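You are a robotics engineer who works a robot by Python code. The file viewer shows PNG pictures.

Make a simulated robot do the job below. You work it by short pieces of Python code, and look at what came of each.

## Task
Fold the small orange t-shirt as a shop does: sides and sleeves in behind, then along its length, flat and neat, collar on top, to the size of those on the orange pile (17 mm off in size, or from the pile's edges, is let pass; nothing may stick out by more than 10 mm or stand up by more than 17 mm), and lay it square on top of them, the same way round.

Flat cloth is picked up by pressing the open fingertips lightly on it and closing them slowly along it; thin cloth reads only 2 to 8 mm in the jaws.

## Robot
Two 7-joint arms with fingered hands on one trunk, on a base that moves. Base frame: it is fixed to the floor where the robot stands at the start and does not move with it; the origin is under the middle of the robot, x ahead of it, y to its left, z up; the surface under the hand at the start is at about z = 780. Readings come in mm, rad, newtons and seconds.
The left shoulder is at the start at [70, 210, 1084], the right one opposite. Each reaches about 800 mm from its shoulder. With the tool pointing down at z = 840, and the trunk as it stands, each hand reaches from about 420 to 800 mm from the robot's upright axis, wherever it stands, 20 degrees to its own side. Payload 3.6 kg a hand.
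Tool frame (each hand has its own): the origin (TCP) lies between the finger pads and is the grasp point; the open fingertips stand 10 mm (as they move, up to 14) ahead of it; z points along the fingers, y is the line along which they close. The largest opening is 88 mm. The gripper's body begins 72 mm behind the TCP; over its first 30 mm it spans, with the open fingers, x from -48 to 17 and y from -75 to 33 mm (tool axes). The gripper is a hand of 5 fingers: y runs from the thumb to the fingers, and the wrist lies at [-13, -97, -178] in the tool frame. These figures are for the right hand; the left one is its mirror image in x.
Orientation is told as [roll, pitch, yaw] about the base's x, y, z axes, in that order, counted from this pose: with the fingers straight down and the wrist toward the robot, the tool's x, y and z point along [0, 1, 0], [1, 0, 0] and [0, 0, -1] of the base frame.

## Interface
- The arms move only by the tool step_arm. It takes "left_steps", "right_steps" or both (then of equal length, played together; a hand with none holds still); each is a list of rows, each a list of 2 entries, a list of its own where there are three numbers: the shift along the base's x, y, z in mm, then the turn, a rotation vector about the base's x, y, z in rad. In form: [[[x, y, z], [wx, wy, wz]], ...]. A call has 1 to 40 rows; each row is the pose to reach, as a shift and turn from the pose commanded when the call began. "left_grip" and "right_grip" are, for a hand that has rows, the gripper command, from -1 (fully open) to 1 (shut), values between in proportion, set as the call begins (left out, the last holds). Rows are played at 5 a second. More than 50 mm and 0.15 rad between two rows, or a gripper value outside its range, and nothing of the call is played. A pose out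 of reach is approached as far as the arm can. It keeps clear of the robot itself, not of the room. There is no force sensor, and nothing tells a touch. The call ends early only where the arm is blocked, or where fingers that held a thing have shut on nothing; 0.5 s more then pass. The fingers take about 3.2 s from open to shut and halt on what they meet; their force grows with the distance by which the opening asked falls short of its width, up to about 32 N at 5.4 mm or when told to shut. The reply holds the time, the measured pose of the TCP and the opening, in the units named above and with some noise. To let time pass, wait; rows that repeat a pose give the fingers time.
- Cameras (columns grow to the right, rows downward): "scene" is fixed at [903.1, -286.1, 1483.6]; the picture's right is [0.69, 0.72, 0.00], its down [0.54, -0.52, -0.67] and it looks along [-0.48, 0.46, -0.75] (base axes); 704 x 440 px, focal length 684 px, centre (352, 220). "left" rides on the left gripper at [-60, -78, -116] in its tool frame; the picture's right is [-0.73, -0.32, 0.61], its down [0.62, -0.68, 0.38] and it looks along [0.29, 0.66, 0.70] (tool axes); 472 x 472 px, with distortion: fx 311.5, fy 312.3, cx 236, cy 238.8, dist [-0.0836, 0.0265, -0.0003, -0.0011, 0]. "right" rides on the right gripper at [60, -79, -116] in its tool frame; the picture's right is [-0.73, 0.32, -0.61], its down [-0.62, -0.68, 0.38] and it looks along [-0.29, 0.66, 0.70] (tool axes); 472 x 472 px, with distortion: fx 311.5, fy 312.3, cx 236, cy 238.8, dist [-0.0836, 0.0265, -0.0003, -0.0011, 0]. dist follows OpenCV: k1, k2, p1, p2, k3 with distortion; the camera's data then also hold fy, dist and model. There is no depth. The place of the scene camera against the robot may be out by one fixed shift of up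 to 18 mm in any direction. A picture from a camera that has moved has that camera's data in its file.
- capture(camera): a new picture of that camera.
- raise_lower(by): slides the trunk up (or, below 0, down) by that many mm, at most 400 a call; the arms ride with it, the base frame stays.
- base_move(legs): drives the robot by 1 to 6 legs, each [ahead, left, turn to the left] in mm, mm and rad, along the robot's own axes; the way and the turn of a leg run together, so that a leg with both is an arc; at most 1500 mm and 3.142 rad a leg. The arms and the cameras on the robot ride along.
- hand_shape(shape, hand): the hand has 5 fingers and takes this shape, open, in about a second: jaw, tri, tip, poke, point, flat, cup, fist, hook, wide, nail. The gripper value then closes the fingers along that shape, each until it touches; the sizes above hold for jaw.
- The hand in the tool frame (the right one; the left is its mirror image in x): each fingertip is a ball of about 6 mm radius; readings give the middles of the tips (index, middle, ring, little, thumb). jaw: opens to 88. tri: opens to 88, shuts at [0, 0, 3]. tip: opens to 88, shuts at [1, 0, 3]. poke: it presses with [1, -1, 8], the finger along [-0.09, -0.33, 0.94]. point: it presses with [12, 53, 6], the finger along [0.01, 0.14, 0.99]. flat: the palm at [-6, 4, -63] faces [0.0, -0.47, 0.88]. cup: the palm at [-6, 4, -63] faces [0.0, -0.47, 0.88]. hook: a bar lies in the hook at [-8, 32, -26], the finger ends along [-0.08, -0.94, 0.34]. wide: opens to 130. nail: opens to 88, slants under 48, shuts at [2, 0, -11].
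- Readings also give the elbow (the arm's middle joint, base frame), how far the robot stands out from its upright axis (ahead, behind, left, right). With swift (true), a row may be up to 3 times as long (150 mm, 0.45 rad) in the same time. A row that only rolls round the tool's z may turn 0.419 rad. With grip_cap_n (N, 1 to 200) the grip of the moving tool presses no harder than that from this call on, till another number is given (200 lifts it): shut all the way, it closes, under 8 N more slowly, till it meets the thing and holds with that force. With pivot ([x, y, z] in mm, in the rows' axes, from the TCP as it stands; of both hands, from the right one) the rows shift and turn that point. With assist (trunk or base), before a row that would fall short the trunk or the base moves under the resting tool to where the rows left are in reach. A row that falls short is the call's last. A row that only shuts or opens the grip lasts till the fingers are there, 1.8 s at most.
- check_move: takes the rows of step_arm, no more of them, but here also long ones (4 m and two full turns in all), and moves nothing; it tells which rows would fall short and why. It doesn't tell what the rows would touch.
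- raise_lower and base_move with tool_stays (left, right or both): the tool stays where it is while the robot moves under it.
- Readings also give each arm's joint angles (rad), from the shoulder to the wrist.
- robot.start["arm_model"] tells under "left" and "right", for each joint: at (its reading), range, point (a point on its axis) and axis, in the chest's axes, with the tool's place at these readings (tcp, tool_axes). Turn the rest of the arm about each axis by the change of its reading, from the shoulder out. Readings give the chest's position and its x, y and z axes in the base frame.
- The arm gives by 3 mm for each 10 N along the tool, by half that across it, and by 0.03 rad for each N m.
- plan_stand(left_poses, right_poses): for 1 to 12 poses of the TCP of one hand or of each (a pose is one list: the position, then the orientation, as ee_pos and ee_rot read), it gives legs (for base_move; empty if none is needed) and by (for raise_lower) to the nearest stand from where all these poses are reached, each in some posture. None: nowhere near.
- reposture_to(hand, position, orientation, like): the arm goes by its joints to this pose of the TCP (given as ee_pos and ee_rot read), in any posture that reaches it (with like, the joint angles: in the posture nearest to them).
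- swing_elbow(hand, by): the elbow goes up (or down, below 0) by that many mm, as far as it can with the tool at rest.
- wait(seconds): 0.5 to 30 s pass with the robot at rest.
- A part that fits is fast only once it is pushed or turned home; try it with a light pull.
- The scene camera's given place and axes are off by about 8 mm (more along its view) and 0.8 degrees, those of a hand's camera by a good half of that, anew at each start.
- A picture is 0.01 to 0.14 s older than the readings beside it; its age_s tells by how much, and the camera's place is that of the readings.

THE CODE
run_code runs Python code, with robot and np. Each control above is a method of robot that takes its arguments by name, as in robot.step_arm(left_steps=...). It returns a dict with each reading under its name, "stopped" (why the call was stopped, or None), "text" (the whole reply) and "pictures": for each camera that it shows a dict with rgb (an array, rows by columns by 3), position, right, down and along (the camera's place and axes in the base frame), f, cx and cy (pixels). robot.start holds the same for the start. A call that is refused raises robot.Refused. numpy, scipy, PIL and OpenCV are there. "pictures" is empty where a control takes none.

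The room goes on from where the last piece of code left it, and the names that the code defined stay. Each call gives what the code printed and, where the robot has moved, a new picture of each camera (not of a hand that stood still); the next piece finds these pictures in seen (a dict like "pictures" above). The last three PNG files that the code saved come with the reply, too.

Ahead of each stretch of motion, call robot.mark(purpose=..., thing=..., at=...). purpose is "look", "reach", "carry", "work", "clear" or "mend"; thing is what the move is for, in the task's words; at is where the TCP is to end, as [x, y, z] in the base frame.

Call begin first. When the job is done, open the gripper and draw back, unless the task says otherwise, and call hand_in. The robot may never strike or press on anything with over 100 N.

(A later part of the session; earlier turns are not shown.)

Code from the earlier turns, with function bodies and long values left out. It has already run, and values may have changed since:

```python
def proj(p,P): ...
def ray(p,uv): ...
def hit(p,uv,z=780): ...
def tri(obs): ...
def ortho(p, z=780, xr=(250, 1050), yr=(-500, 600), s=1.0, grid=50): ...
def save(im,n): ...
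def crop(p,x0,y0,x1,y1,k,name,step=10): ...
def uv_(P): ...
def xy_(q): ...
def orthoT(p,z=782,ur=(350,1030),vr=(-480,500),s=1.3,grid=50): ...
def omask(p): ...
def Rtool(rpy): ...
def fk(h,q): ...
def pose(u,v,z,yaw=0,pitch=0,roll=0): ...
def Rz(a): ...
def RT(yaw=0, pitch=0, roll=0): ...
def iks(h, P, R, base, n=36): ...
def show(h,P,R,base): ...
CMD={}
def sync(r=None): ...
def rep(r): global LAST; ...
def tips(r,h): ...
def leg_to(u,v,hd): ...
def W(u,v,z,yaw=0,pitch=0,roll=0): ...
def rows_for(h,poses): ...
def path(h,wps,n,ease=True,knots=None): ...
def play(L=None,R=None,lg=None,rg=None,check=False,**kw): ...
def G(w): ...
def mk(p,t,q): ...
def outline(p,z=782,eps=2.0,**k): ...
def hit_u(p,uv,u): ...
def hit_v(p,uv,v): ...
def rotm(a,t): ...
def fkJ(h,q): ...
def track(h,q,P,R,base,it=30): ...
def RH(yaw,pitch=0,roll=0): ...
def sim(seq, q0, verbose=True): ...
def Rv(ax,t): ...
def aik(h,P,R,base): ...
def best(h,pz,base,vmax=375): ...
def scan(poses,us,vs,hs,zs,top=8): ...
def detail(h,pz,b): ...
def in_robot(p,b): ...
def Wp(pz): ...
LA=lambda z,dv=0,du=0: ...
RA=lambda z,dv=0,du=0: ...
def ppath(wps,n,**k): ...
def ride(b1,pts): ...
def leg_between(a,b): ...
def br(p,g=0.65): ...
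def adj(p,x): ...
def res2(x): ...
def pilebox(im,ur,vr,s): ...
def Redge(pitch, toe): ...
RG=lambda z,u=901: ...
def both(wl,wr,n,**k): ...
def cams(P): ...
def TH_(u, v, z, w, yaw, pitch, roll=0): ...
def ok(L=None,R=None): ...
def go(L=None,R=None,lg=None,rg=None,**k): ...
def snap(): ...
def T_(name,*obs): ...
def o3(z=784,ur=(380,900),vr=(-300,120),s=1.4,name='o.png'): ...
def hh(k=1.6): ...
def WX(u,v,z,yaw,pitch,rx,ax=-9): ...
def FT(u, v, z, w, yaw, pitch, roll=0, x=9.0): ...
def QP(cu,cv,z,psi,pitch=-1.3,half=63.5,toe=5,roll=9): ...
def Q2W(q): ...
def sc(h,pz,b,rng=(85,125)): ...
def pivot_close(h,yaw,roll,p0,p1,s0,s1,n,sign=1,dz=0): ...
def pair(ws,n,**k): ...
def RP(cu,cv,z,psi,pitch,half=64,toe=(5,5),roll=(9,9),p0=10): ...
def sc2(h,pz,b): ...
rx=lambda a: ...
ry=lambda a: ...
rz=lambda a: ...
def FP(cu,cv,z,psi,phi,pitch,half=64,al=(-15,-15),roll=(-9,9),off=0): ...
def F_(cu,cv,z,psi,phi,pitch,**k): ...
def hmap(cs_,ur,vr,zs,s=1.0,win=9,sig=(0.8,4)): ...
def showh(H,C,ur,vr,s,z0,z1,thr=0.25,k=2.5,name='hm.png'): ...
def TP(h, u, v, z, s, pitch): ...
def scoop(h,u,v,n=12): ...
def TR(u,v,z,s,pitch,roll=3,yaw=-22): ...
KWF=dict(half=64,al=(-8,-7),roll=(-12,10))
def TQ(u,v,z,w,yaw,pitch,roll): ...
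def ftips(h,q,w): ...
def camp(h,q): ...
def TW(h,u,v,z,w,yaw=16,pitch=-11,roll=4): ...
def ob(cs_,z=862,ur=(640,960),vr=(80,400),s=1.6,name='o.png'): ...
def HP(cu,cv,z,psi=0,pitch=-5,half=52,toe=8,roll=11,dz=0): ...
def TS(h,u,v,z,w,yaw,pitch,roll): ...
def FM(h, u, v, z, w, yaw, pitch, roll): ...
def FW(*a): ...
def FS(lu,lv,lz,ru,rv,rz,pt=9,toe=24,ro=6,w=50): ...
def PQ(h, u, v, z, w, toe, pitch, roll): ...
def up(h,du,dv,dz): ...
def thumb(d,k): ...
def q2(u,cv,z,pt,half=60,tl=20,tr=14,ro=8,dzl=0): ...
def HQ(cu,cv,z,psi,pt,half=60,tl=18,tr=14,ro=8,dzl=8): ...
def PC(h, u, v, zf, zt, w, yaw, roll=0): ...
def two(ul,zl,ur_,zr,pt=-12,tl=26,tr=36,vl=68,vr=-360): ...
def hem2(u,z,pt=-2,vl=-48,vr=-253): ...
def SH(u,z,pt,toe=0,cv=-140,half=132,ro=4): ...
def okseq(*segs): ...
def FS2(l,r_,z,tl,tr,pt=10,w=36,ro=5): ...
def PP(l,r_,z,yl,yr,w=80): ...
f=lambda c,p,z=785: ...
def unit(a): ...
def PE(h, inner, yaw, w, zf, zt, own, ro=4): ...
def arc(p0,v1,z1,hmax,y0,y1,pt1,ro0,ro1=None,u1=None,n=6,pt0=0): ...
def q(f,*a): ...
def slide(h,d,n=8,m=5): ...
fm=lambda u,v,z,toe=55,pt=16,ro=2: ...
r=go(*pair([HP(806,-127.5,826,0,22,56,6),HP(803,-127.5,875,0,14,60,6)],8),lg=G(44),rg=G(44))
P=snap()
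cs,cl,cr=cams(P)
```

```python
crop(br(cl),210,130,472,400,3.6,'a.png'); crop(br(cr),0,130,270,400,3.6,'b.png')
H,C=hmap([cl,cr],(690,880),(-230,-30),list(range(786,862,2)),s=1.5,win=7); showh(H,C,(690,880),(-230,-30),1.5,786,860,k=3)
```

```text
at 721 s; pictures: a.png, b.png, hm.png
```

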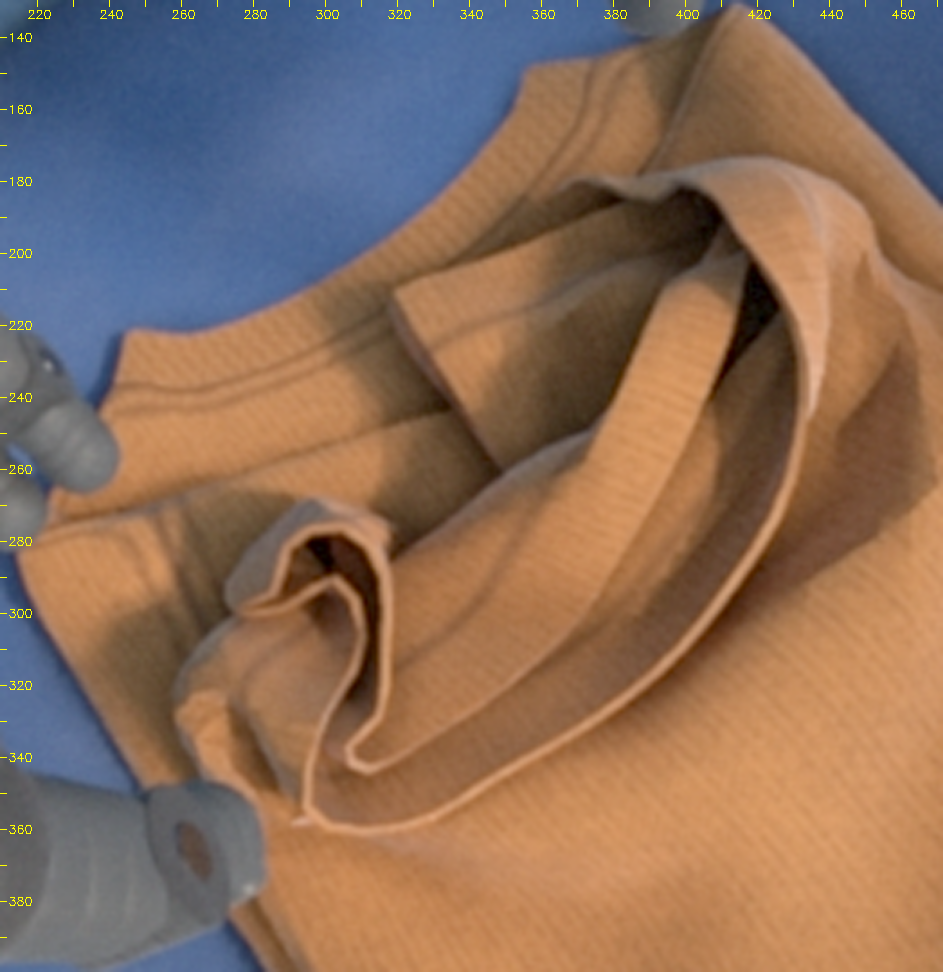

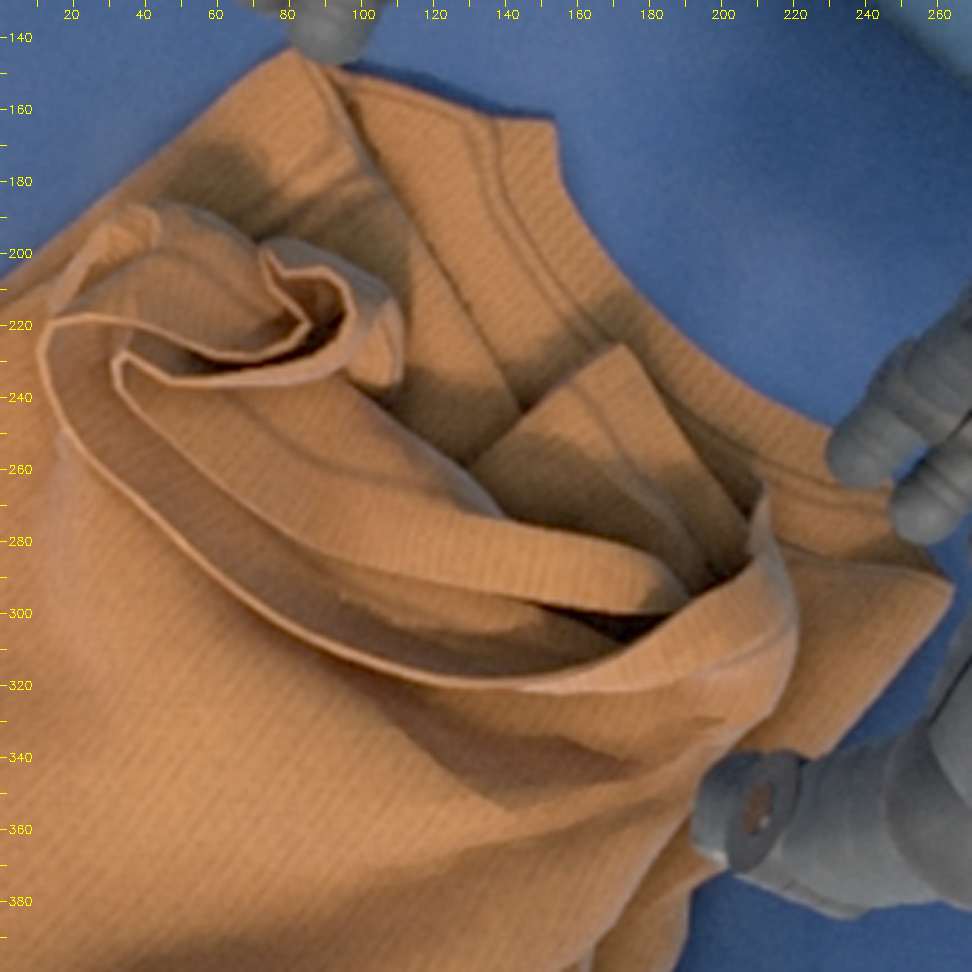

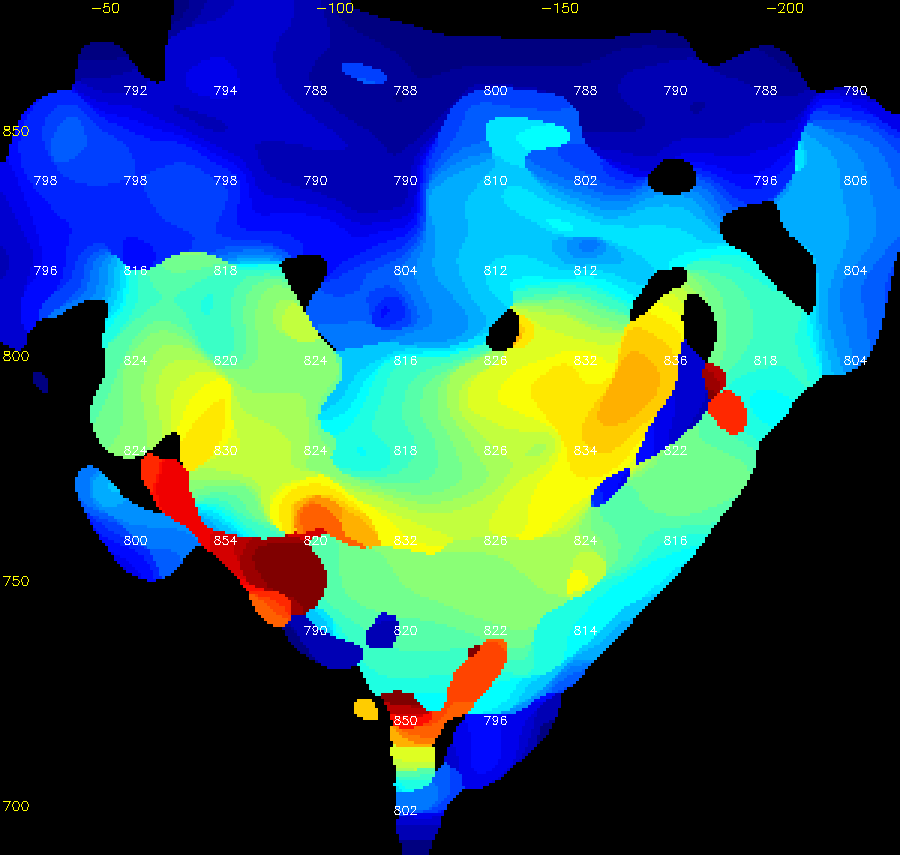

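```python
S_=lambda u,z,lv=-75,rv=-160,pt=15: FS(u,lv,z,u,rv,z,pt,25,13,44)
A=[S_(750,852),S_(740,822)]
B=[S_(775,823),S_(810,820),S_(848,816,-73,-164),S_(858,835,-70,-172),S_(845,872,-62,-190,12)]
if okseq((A,8),(B,16)):
    mk('work','hem of the t-shirt',(830,-64,825))
    r=go(*pair(A,9)); print(tips(r,'left').round(1),tips(r,'right').round(1))
    r=go(*pair(B,18))
    P=snap(); cs,cl,cr=cams(P); hh(); ob([cs,cl,cr],805,(600,920),(-260,10),1.8)
```

```text
t 723.3 stopped None
left uvz [713.5 -71.4 834.2] rpy [-13.   15.2 -25.2] open 44.0 elbow [ 517.  212. 1129.] q [1.529, 0.545, -1.904, 1.536, 1.47, -0.787, 0.709]
right uvz [ 713.3 -162.5  834.5] rpy [13.1 14.9 24.7] open 44.4 elbow [ 521. -461. 1101.] q [1.419, 0.48, -1.744, 1.503, 1.351, -0.89, 0.764]
base [ 173.1 -132.6] -0.5 chest z 1149.7 out [610.0, 270.0, 420.0, 400.0]
  err left [0.4 0.5 0.1] tips [[-5.2, 27.3, 2.5], [9.1, 27.8, 3.1], [23.3, 27.7, 1.7], [34.3, 29.9, -10.4], [0.2, -29.0, 1.9]]
  err right [0.2 0.6 0.4] tips [[4.9, 27.8, 2.4], [-9.3, 27.9, 3.4], [-23.2, 29.1, 0.5], [-36.4, 30.5, -10.5], [-0.2, -29.2, 3.4]]
[[734.6 -87.6 825.8]
 [740.  -74.9 822. ]
 [745.5 -61.8 820.3]
 [755.4 -51.6 828.7]
 [687.6 -59.5 840. ]] [[ 735.2 -146.5  826.2]
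 [ 740.  -159.3  822.1]
 [ 746.9 -171.8  821.5]
 [ 756.3 -184.3  828.6]
 [ 686.6 -174.1  838.8]]
t 727.3 stopped None
left uvz [817.8 -58.8 883.6] rpy [-13.   12.1 -25.1] open 44.0 elbow [ 536.  163. 1127.] q [1.518, 0.377, -1.745, 1.019, 1.742, -0.906, 0.255]
right uvz [ 817.6 -192.7  883.3] rpy [13.  11.8 25.1] open 44.4 elbow [ 536. -420. 1112.] q [1.457, 0.342, -1.621, 1.002, 1.623, -0.96, 0.284]
base [ 173.1 -132.6] -0.5 chest z 1147.1 out [710.0, 270.0, 370.0, 350.0]
  err left [ 0.2 -0.1  0.8] tips [[-5.2, 27.3, 2.5], [9.1, 27.8, 3.1], [23.3, 27.7, 1.7], [34.3, 29.9, -10.4], [0.2, -29.0, 1.9]]
  err right [0.1 0.7 0.5] tips [[4.9, 27.8, 2.4], [-9.3, 27.9, 3.4], [-23.2, 29.1, 0.5], [-36.4, 30.5, -10.5], [-0.2, -29.2, 3.4]]
at 727 s; pictures: scene, right, left, h.png, o.png
```

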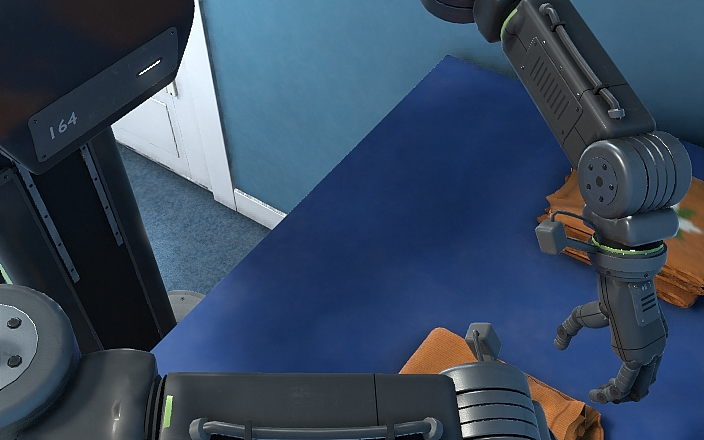

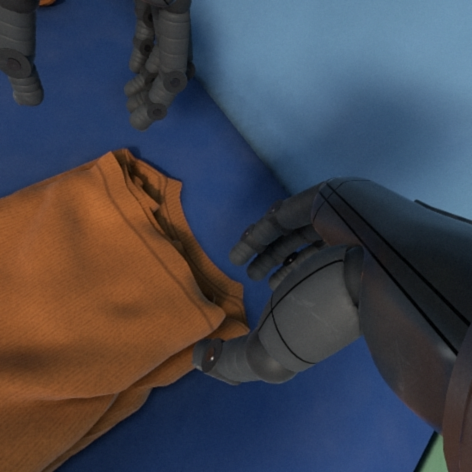

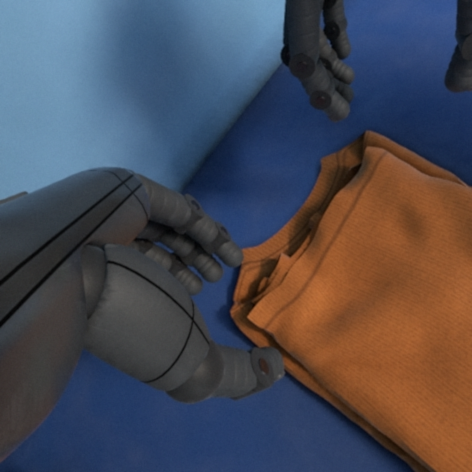

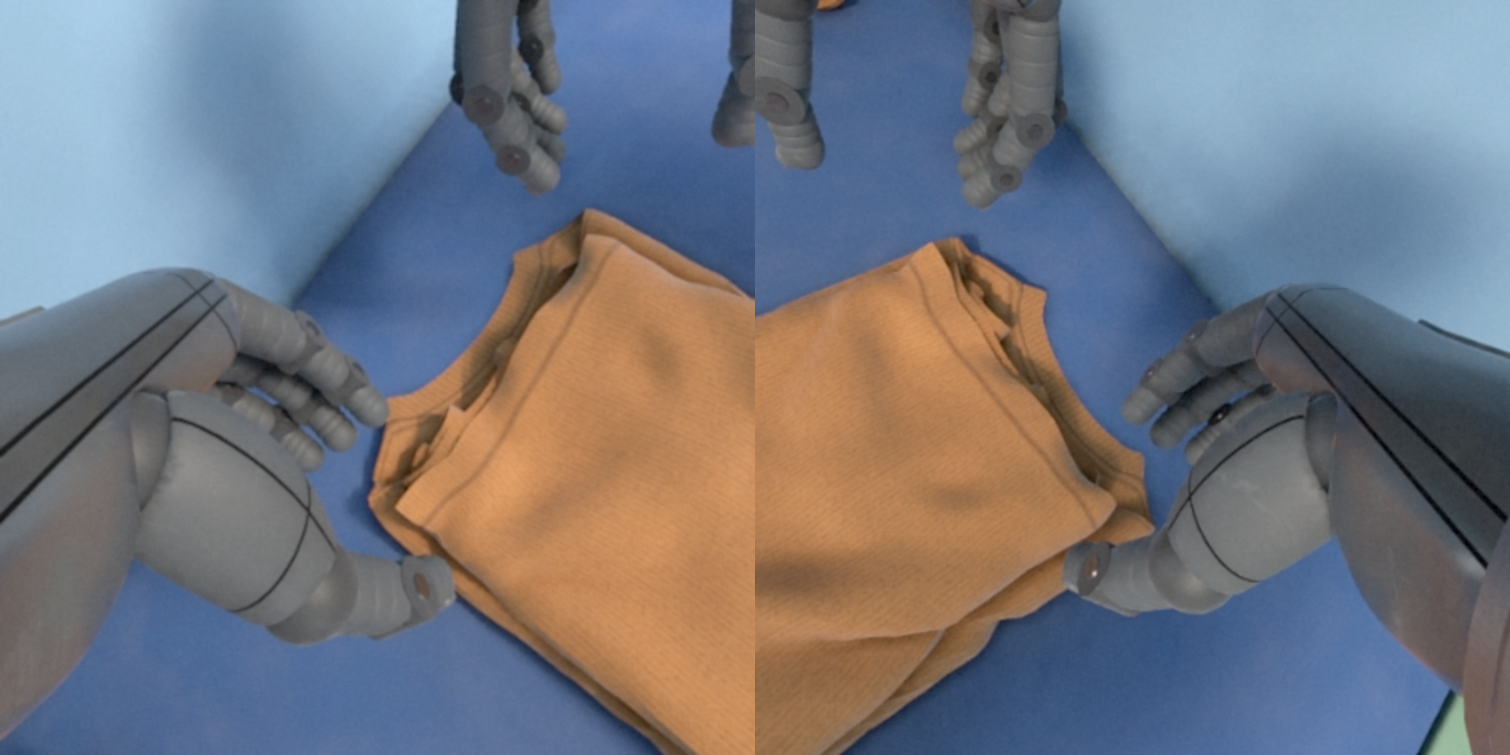

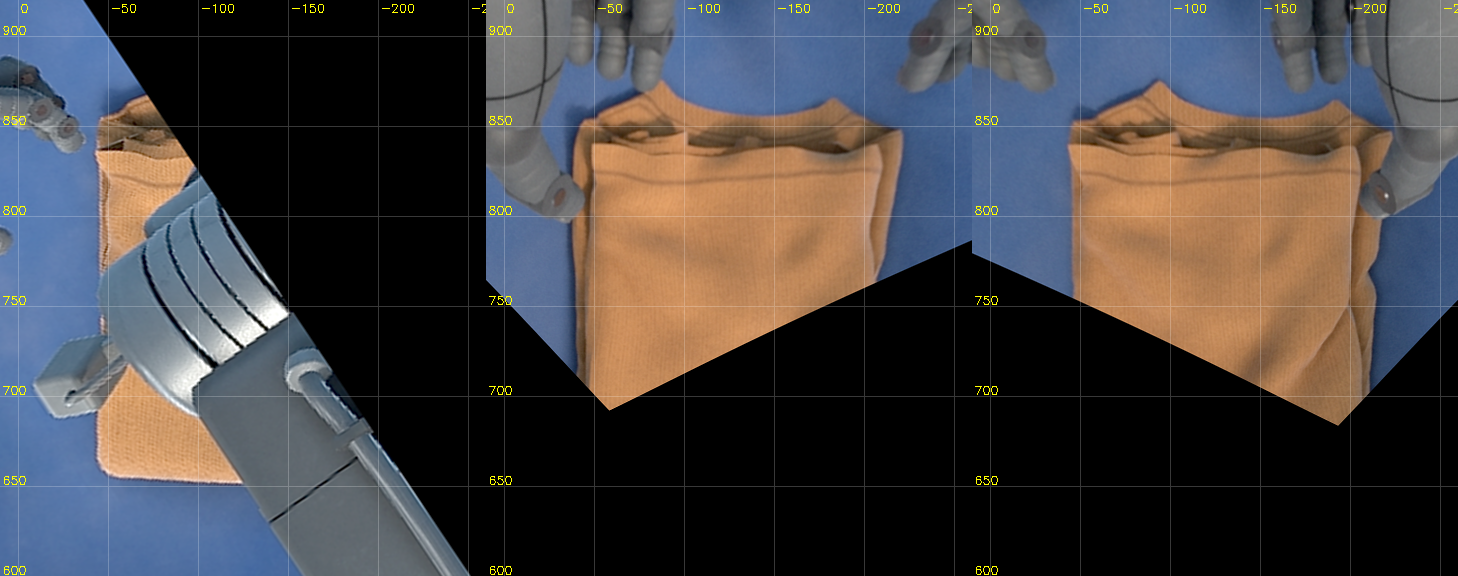

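```python
import linecache
src={k:''.join(v[2]) for k,v in linecache.cache.items() if k.startswith('code') and len(v)==4}
keys=sorted(src,key=lambda k:int(k[4:]))
print(KWF)
print([k for k in keys if 'pivot_close(' in src[k]],[k for k in keys if 'LAY' in src[k]],[k for k in keys if 'KWF' in src[k]])
```

```text
{'half': 64, 'al': (-8, -7), 'roll': (-12, 10)}
['code120', 'code344'] ['code126', 'code247', 'code344'] ['code144', 'code147', 'code149', 'code150', 'code151', 'code154', 'code156', 'code157', 'code159', 'code247', 'code344']
at 727 s; pictures: none, as the robot has not moved
```

```python
for k in keys:
    n=int(k[4:])
    if 118<=n<=160: print('#####',k); print(src[k][:900])
```

```text
; crop(br(cr),80,190,300,400,4.5,'b.png')

##### code139
KW=dict(half=64,al=(-8,-7),roll=(-12,10))
A=F_(807.5,-124.8,833,-16.3,12,16,**KW); B=F_(796,-121.5,875,-16.3,30,12,**KW)
kn=np.array([0,.45,1])
L=path('left',[A[0],B[0]],8,knots=kn); R=path('right',[A[1],B[1]],8,knots=kn)
mk('carry','small orange t-shirt',[728,241,858]); r=go(L,R)
P=snap(); cs,cl,cr=cams(P); print(tips(r,'left').round(1)); print(tips(r,'right').round(1))
hh(); crop(br(cs),440,280,660,440,5,'a.png')

##### code140
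t_=T_('rtip',(cl,(362,127)),(cr,(207,229))); print(np.linalg.norm(t_-uv_(LAST['right_ee_pos'])))
T_('band',(cl,(390,132)),(cr,(209,251)))
crop(br(cl),320,60,472,220,6,'a.png'); crop(br(cr),100,200,280,400,5,'b.png')

##### code141
L,R=pair([F_(768,-113,940,-16.3,55,6,**KW),F_(745,-106,1000,-16.3,82,0,**KW),F_(742,-104,1052,-16.3,90,-3,**KW)],14)
r=go(L,R)
P=snap(); cs,cl,cr=cams(P); print(tips(r,'left').round(1)); print(tips(r,'right').round(1))
hh()
b=LAST['robot x, y, heading']; b0=uv_([b[0],b[1],0]); h0=b[2]-TH
corn=[b0+Rz(h0)@np.array(c) for c in ([270,-230,0],[270,230,0],[-270,230,0])]
ride((318,-130,30),[uv_(LAST['left_elbow']),uv_(LAST['left_ee_pos']),uv_(LAST['right_ee_pos'])]+corn)

##### code142
T_('rbottom',(cs,(428,420)),(cr,(168,413)))
for z in (850,860,870,880): print(z,uv_(hit(cl,(378,432),z))[0].round(0),uv_(hit(cr,(168,413),z))[0].round(0),uv_(hit(cs,(433,422),z))[0].round(0))
crop(br(cs),390,180,620,440,4.5,'a.png')

##### code143
r=robot.base_move(legs=[leg_to(318,-130,30)]); rep(r); sync()
P=snap(); cs,cl,cr=cams(P)
hh()

##### code144
b=(307.4,-133.4,27.18,1084)
KWF=dict(half=64,al=(-8,-7),roll=(-12,10))
for nm,a_ in [('P1',(925,241,1046,0,90,-18)),('P1b',(915,241,1046,0,90,-12)),('P2',(860,241,1010,0,110,-12)),('P3',(790,241,950,0,140,-8)),('P4',(728,241,862,0,180,-5)),('P5',(670,241,865,0,180,-3))]:
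    q_=FP(*a_,**KWF); print('  ',nm,'L',sc2('left',q_[0],b),'| R',sc2('right',q_[1],b))
print(tips(LAST,'left').round(1)); print(LAST['left_fingertips'],LAST['right_fingertips'])
for z in (845,855,865): print(z,uv_(hit(cl,(378,437),z))[0].round(0),uv_(hit(cr,(168,420),z))[0].round(0))
im=np.hstack([pilebox(orthoT(br(c),836,(640,960),(80,400),2),(640,960),(80,400),2) for c in (cl,cr)]); save(im,'o.png')

##### code145
import inspect
for f in [W,FP,F_,pair,path,go,ok,G,mk,snap,cams,hh,o3,orthoT,pilebox,hmap,showh,T_,hit,proj,tips,rep,sync,aik,detail,sc2]:
    try:
        print(inspect.getsource(f))
    except Exception as e:
        print(f.__name__, inspect.signature(f), 'nosrc')
print(CMD)
P=snap(); cs,cl,cr=cams(P)
hh()
##### code146
for f in [W,RT,FP,F_,pair,path,play,rows_for,Q2W,QP,TP,TR,FT,WX,crop,br,ride,leg_to]:
    try:
        print(inspect.getsource(f))
    except Exception as e:
        print(f.__name__, inspect.signature(f), 'nosrc')
rep(LAST)
print(tips(LAST,'left').round(1)); print(tips(LAST,'right').round(1))
##### code147
KWF=dict(half=64,al=(-8,-7),roll=(-12,10))
mk('carry','small orange t-shirt',(728,241,862))
L,R=pair([F_(860,215,1056,8,90,-11,**KWF),F_(920,241,1052,0,90,-18,**KWF)],14)
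r=go(L,R)
P=snap(); cs,cl,cr=cams(P); hh()
##### code148
for z in (845,855,865,875):
    print(z,'Rcorner',uv_(hit(cr,np.array([[158,457.]]),z)[0]).round(0),'Lcorner',uv_(hit(cl,np.array([[385,478.]]),z)[0]).round(0))
print('scene proj',proj(cs,xy_(np.array([[900,160,855],[900,320,855],[906,155,836],[906,334,836],[685,188,836]]))).round(0))
im=br(cr)['rgb'].copy()
for q in [(906,155,836),(906,240,836),(906,334,836),(860,155,836),(906,200,836)]:
    p=proj(cr,xy_(np.array(q,float))); print(q,p.round(0))
    if np.isfinite(p).all(): cv2.circle(im,tuple(int(x) for x in p),3,(0,255,0),-1)
im2=br(cl)['rgb'].copy()
for q in [(906,155,836),(906,240,836),(906,334,836),(860,155,836),(906,200,836)]:
    p=proj(cl,xy_(np.array(q,float))); print(q,p.round(0))
    if np.isfinite(p).all(): cv2.circle(im2,tuple(int(x) for x in p),3,(0,255,0),-1)
save(cv2.resize(np.hstack([im2,im]),None,fx=1.7,fy=1.7),'a.png')
crop(br(cs),540,100,704,330,4,'b.png')
##### code149
T_('R index PIP',(cl,(447,35)),(cr,(262,243)))
T_('R index DIP',(cl,(452,94)),(cr,(231,275)))
print(uv_(hit(cr,np.array([[180,428.],[270,470]]),780)).round(0), uv_(hit(cl,np.array([[270,467.],[322,432]]),780)).round(0))
for nm,wp in [('a',F_(923,242,1032,-6,92,-18,**KWF)),('b',F_(900,242,1020,-4,100,-16,**KWF)),('c',F_(855,242,1000,-2,115,-12,**KWF))]:
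    L,R=pair([wp],6); print(nm,ok(L,R))
##### code150
L,R=pair([F_(924,242,1032,-6,92,-18,**KWF),F_(890,242,1019,-4,102,-15,**KWF),F_(845,242,1003,-2,116,-11,**KWF)],12)
r=go(L,R)
P=snap(); cs,cl,cr=cams(P); hh()
##### code151
save(np.hstack([pilebox(orthoT(br(c),838,(640,960),(80,400),1.6),(640,960),(80,400),1.6) for c in (cl,cr,cs)]),'o0.png')
L,R=pair([F_(805,242,972,-1,130,-9,**KWF),F_(768,241,930,0,146,-8,**KWF)],9)
r=go(L,R)
P=snap(); cs,cl,cr=cams(P); hh()
save(np.hstack([pilebox(orthoT(br(c),850,(640,960),(80,400),1.6),(640,960),(80,400),1.6) for c in (cl,cr,cs)]),'o.png')
##### code152
crop(br(cl),210,90,450,280,4,'a.png'); crop(br(cr),60,120,300,310,4,'b.png')
##### code153
T_('star far',(cl,(307,165)),(cr,(195,186)))
T_('green L',(cl,(277,197)),(cr,(157.5,170)))
T_('green R',(cl,(351,153)),(cr,(216,215.5)))
T_('white L',(cl,(273,234)),(cr,(121,178.5)))
T_('corner L',(cl,(235,216)),(cr,(130,144)))
T_('collar R',(cl,(412,120)),(cr,(223,222)))
T_('collar L',(cl,(303,230)),(cr,(104,176)))
for z in (855,862,870):
    print(z,uv_(hit(cl,np.array([[235,216],[280,178],[340,138],[392,112.]]),z)).round(0).tolist(), uv_(hit(cr,np.array([[130,144],[180,170],[260,230.]]),z)).round(0).tolist())
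crop(br(cs),560,100,704,330,4,'b.png')
##### code154
L,R=pair([F_(745,240,895,0,163,-6,**KWF),F_(729,239.5,868,0,178,-5,**KWF)],8)
r=go(L,R)
P=snap(); cs,cl,cr=cams(P); hh()
save(np.hstack([pilebox(orthoT(br(c),865,(640,960),(80,400),1.6),(640,960),(80,400),1.6) for c in (cl,cr,cs)]),'o.png')
crop(br(cs),520,100,704,330,4,'b.png')
##### code155
ur=(680,940);vr=(130,350)
H,C=hmap([cl,cr],ur,vr,np.arange(830,895,1.0),1.5,9); showh(H,C,ur,vr,1.5,835,885)
T_('star c',(cl,(295,130.5)),(cr,(214.5,144)))
T_('star far',(cl,(272,90.5)),(cr,(245,117)))
T_('corner L',(cl,(186,145)),(cr,(174,58.5)))
T_('corner R',(cl,(364,30.5)),(cr,(320,173)))
T_('collar R',(cl,(443,125)),(cr,(236,226)))
T_('collar L',(cl,(307,232)),(cr,(110,161)))
T_('pile collar L',(cl,(332,408)),(cr,(-30,260)))
for z in (836,838): print(uv_(hit(cl,np.array([[332,408.],[234,376]]),z)).round(0).tolist(),uv_(hit(cr,np.array([[141,378.],[228,375]]),z)).round(0).tolist())
##### code156
B=(307.4,-133.4,27.18,1084)
for cu,z in ((729,868),(722,860),(695,859),(690,900),(720,930),(740,960)):
    a,b=FP(cu,239.5,z,0,180,-5,**KWF); print(cu,z); detail('left',a,B); detail('right',b,B)
print(tips(r,'left').round(1)); print(tips(r,'right').round(1))
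##### code157
L,R=pair([F_(723,239.5,860,0,180,-5,**KWF)],3)
r=go(L,R)
mk('clear','small orange t-shirt',(692,239.5,859))
L,R=pair([F_(692,239.5,859,0,180,-5,**{**KWF,'half':65})],10,ease=False)
r=go(L,R,G(50),G(50))
P=snap(); cs,cl,cr=cams(P); hh()
print(tips(r,'left').round(1)); print(tips(r,'right').round(1))
save(np.hstack([pilebox(orthoT(br(c),862,(640,960),(80,400),1.6),(640,960),(80,400),1.6) for c in (cl,cr,cs)]),'o.png')
##### code158
crop(br(cl),160,70,472,382,3.2,'a.png'); crop(br(cr),0,40,340,380,3,'b.png')
ur=(680,940);vr=(130,350)
H,C=hmap([cl,cr],ur,vr,np.arange(830,895,1.0),1.5,7); showh(H,C,ur,vr,1.5,835,885)
##### code159
mk('clear','small orange t-shirt',(705,239.5,935))
L,R=pair([F_(688,239.5,885,0,180,-4,**{**KWF,'half':66}),F_(705,239.5,935,0,180,0,**{**KWF,'half':68})],7)
r=go(L,R,G(20),G(20))
P=snap(); cs,cl,cr=cams(P); hh()
save(np.hstack([pilebox(orthoT(br(c),862,(640,960),(80,400),1.6),(640,960),(80,400),1.6) for c in (cl,cr,cs)]),'o.png')
H,C=hmap([cl,cr],ur,vr,np.arange(830,895,1.0),1.5,7); showh(H,C,ur,vr,1.5,835,885)
##### code160
crop(br(cl),240,180,472,400,4.4,'a.png'); crop(br(cr),0,150,250,380,4.2,'b.png'); crop(br(cs),530,120,704,320,5,'c.png')
at 727 s; pictures: none, as the robot has not moved
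```

```python
for k in keys:
    n=int(k[4:])
    if 161<=n<=200 and ('go(' in src[k]): print('#####',k); print('\n'.join(l[:230] for l in src[k].split('\n') if ('go(' in l or 'mk(' in l or 'path(' in l or 'pair(' in l or '#' in l))[:520])
```

```text
##### code162
mk('reach','collar of the small orange t-shirt',(728,198,879))
R=path('right',[W(726,195,905,3,-1,9),W(728,198,879,3,-1,8)],7)
r=go(None,R,None,G(30))
##### code163
R=path('right',[W(721,198,877.5,3,-1,8)],6,ease=False); R=R+[R[-1]]
r=go(None,R,None,1)
##### code164
mk('work','collar of the small orange t-shirt',(707,194,884))
R=path('right',[W(707,194,884,3,-1,8)],4)
r=go(None,R)
##### code167
mk('reach','small orange t-shirt',(738,298,857))
L=path('left',[TW('left',701,308,900,64),TW('left',701,308,876,64)],10)
R=path('right',[W(728,188,900,10,-6,6),TW('right',709,174,877,64)],10)
r=go(L,R,G(64),G(64))
##### code168
mk('work','small orange t-shirt',(735,299,857))
L=path('left',[TW('left',703,308,850,64,pitch=-12.5)],4)
R=path('right',[TW('right',711,174,850,64,pitch=-12.5)],4)
r=go(L,R)
L=path('left',[TW('left',706,308,850,50,pitch=-13.5)],3,ease=False)
R=path('right',[TW('right',712,174,850,52,pitch=-13.5)],3,ease=False)
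r=go(L,R,G(50),G(52))
##### code172
mk('mend','small orange t-shirt',(707,306,858))
L=path('left',[W(707,306.5,858,-15,-10,-4)],9,ease=False)
R=path('right',[W(718,175,858,15,-10,4)],9,ease=False)
r=go(L,R,G(70),G(70))
##### code175
mk('mend','small orange t-shirt',(712,306.5,856))
L=path('left',[W(712,306.5,856,-15,-10,-4)],4)
R=path('right',[W(728,175,856,15,-10,4)],4)
r=go(L,R)
##### code176
mk('work','small orange t-shirt',(697,306.5,858))
L=path('left',[W(697,306.5,858,-15,-9,-4)],5)
R=path('right',[W(709,175,858.5,15,-9,4)],5)
r=go(L,R)
##### code177
L=path('left',[W(697,306.5,853,-15,-8.5,-4),W(689,306.5,853,-15,-8.5,-4)],6)
R=path('right',[W(709,175,853.5,15,-8.5,4),W(701,175,853.5,15,-8.5,4)],6)
r=go(L,R)
##### code180
mk('reach','fold of the small orange t-shirt',(875,230,880))
L,R=pair([[W(700,305,895,-14,-6,-6),W(710,175,895,14,-6,6)],HP(785,236,955,0,3,half=60)],12)
r=go(L,R,G(6),G(6))
##### code181
L,R=pair([HP(850,232,925,-3,-3,half=55),HP(875,230,892,-4,-5),HP(875,230,868,-4,-5)],10)
r=go(L,R)
mk('work','fold of the small orange t-shirt',(861,231,855))
L,R=pair([HP(862,231,861,-4,-5),HP(861,231,855,-4,-5)],6)
r=go(L,R)
##### code183
mk('work','small orange t-shirt',(882,241,857))
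L,R=pair([HP(864,231,857,-4,-5),HP(882,241,857,0,-5)],8)
r=go(L,R)
##### code184
mk('reach','fold of the small orange t-shirt',(886,233,852))
L=path('left',[W(876,295,895,-8,-5,-11),W(790,315,945,-8,0,-11),W(715,318,950,-6,3,-10)],12)
R=path('right',[W(880,190,890,6,-3,9),W(882,205,900,3,2,6),W(886,232,897,0,6,3)],12,knots=[0,0.25,0.6,1])
r=go(L,R,G(30),G(32))
##### code186
R=path('right',[W(886,231,875,6,7,11),W(885,231,852,6,7,11)],7)
r=go(None,R)
R=path('right',[W(875,230,854,7,4,11)],5,ease=False); R=R+[R[-1]]
r=go(None,R,None,1)
##### code187
mk('work','small orange t-shirt',(891,239,865))
R=path('right',[W(876,231,865,7,2,11),W(889,238,866,9,-2,11)],8)
r=go(None,R)
##### code189
mk('work','small orange t-shirt',(901,241,865))
R=path('right',[W(901,241,865,9,-3,11)],5)
r=go(None,R)
##### code190
mk('mend','small orange t-shirt',(881,241,860))
R=path('right',[W(899,241,860,9,-1,11),W(881,241,860,8,2,10)],10,ease=False,knots=[0,0.2,1])
r=go(None,R,None,G(52))
##### code191
mk('clear','small orange t-shirt',(835,195,945))
R=path('right',[W(876,240,895,8,2,10),W(835,195,945,8,4,11)],9)
r=go(None,R,None,G(20))
##### code192
mk('reach','small orange t-shirt',(780,236,864))
L,R=pair([HP(780,236,905,0,3,**SK),HP(780,236,864,0,3,**SK)],9)
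r=go(L,R,G(16),G(16))
mk('mend','small orange t-shirt',(756,238,864))
L,R=pair([HP(756,238,864,0,3,**SK)],6)
r=go(L,R)
##### code193
L,R=pair([HP(730,239,864.5,0,3,**{**SK,'half':51})],6)
r=go(L,R)
##### code195
mk('mend','small orange t-shirt',(700,236,905))
L,R=pair([HP(728,238,890,0,2,half=55,toe=14,roll=8),HP(690,235,925,0,0,half=68,toe=6,roll=10)],9)
r=go(L,R,G(50),G(50))
##### code198
mk('reach','hem of the small orange t-shirt',(730,122,850))
R=path('right',[W(715,128,900,0,1,10),W(730,120,850,-3,1,10)],9)
r=go(None,R,None,G(32))
mk('work','hem of the small orange t-shirt',(730,146,850))
R=path('right',[W(730,146,850,-3,1,10)],7)
r=go(None,R)
##### code199
R=path('right',[W(754,145,850,-3,1,10)],5)
r=go(None,R)
mk('clear','hem of the small orange t-shirt',(765,150,925))
R=path('right',[W(757,122,862,-1,1,10),W(760,125,900,2,2,10),W(765,150,935,6,3,11)],9)
r=go(None,R,None,G(8))
##### code200
mk('reach','small orange t-shirt',(793,243,857))
L=path('left',[W(690,350,985,-10,4,-10)],10)
R=path('right',[TS('right',783,235,905,8,3,-1,8),TS('right',783,243,854.5,8,2,-2.5,6)],10)
r=go(L,R,G(8),G(8))
mk('work','small orange t-shirt',(832,245,858))
R=path('right',[TS('right',783,243,854.5,56,2,-3,6)],9,ease=False)
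r=go(None,R,None,G(56))
at 727 s; pictures: none, as the robot has not moved
```

```python
G_=globals()
for nm in ['s5','l5','r5','cl0','cr0','cl1','cr1','cl2','cr2','csa','cla','cra','csb','clb','crb']:
    ks=[k for k in keys if nm+'=' in src[k].replace(' ','') or nm+',' in src[k].replace(' ','').split('=')[0]]
    print(nm,ks[:3],uv_(G_[nm]['position']).round(0))
ims=[thumb(G_[k],k) for k in ('cl0','cr0','cl1','cr1','cl2','cr2','csa','cla','cra','csb','clb','crb')]
save(np.vstack([np.hstack(ims[i:i+4]) for i in range(0,12,4)]),'a.png')
```

```text
s5 [] [ 821. -466. 1483.]
l5 [] [ 611.   38. 1042.]
r5 ['code73'] [ 538. -304. 1040.]
cl0 ['code164'] [ 637.  262. 1056.]
cr0 ['code164'] [ 636.  238. 1003.]
cl1 ['code168'] [632. 273. 985.]
cr1 ['code168'] [632. 207. 993.]
cl2 [] [631. 274. 961.]
cr2 ['code168'] [630. 206. 967.]
csa ['code175', 'code176', 'code177'] [ 821. -466. 1483.]
cla ['code193', 'code206'] [620. 270. 979.]
cra ['code192', 'code193', 'code198'] [618. 209. 988.]
csb [] [ 821. -466. 1483.]
clb [] [ 613.  272. 1045.]
crb ['code198'] [654. 164. 980.]
at 727 s; pictures: a.png
```

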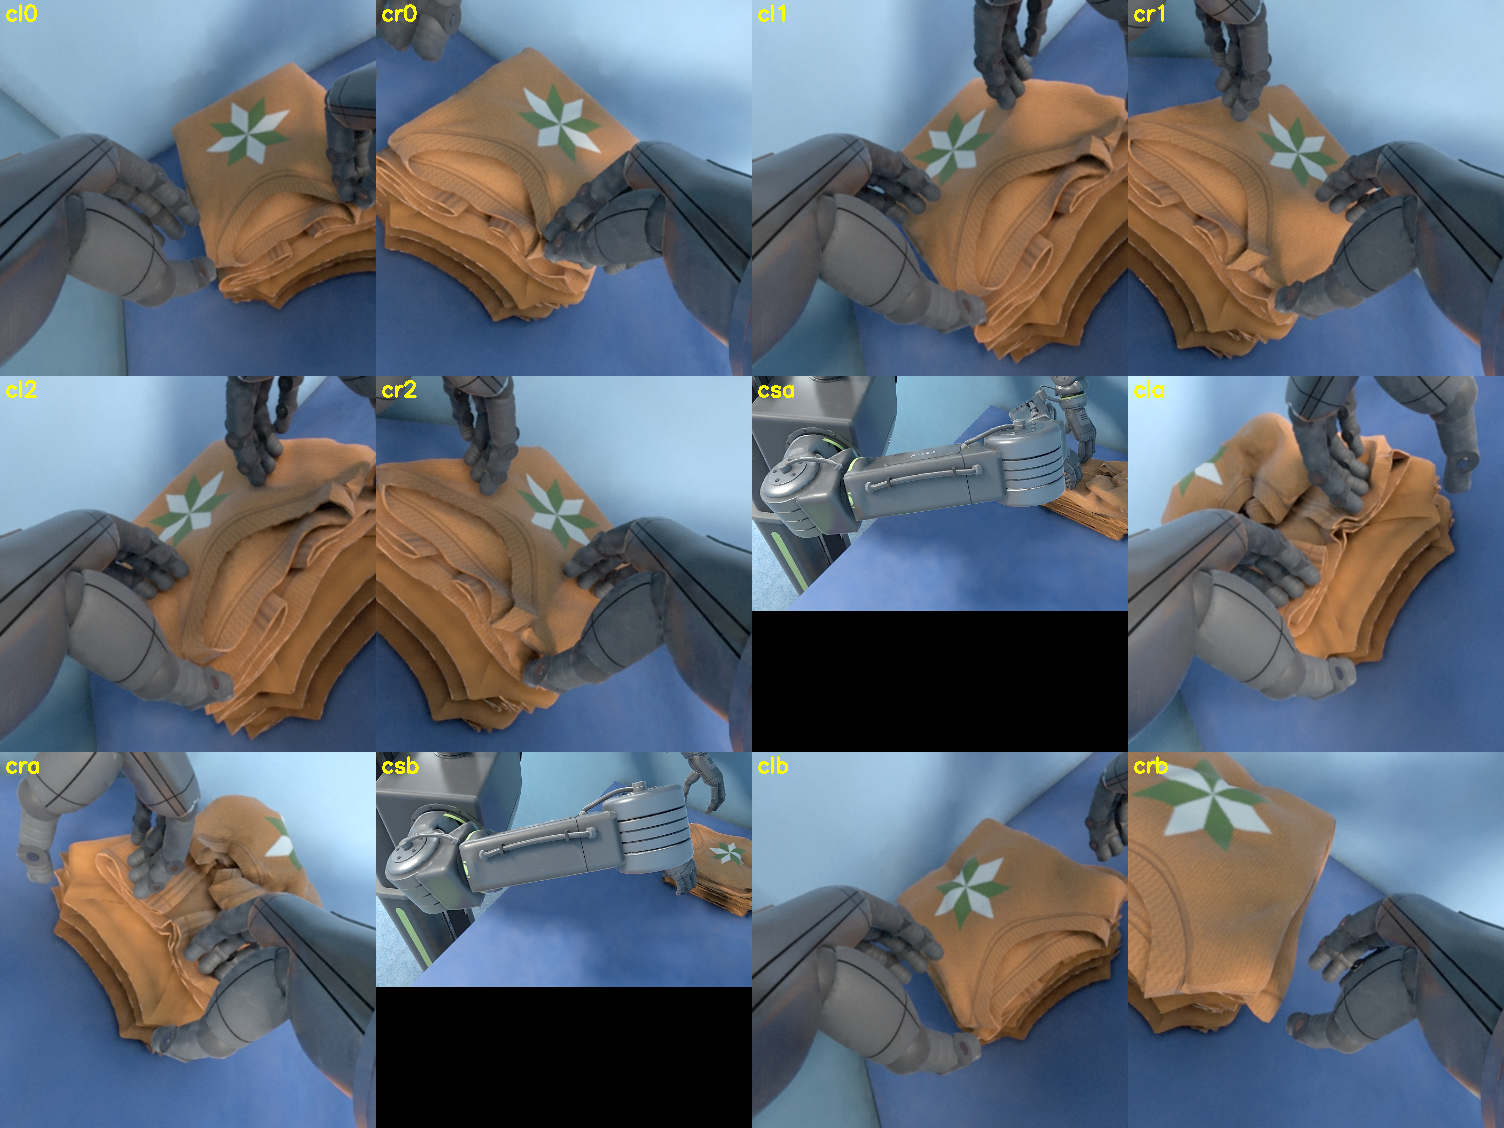

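```python
mk('work','fold of the t-shirt',(645,-72,880))
r=go(*pair([FS(668,-68,872,668,-186,872,12,18,12,44)],10))
P=snap(); cs,cl,cr=cams(P); hh(); ob([cs,cl,cr],810,(600,920),(-260,10),1.8)
ur=(630,890);vr=(-240,-20)
H,C=hmap([cl,cr],ur,vr,list(range(782,845,1)),s=1.5,win=8); showh(H,C,ur,vr,1.5,785,835,k=2.5)
```

```text
t 729.8 stopped None
left uvz [640.5 -68.4 883.2] rpy [-11.9  11.9 -18. ] open 44.0 elbow [ 492.  254. 1164.] q [1.672, 0.705, -1.948, 2.002, 1.161, -0.887, 1.239]
right uvz [ 640.6 -185.5  883.5] rpy [12.3 11.8 17.9] open 44.4 elbow [ 492. -520. 1129.] q [1.51, 0.698, -1.752, 1.986, 1.115, -1.009, 1.201]
base [ 173.1 -132.6] -0.5 chest z 1148.9 out [530.0, 270.0, 460.0, 450.0]
  err left [ 0.3 -0.3  0.6] tips [[-5.2, 27.3, 2.5], [9.1, 27.8, 3.1], [23.3, 27.7, 1.7], [34.3, 29.9, -10.4], [0.2, -29.0, 1.9]]
  err right [0.3 0.4 0.9] tips [[4.9, 27.8, 2.4], [-9.3, 27.9, 3.4], [-23.2, 29.1, 0.5], [-36.4, 30.5, -10.5], [-0.2, -29.2, 3.4]]
at 730 s; pictures: scene, right, left, h.png, o.png, hm.png
```

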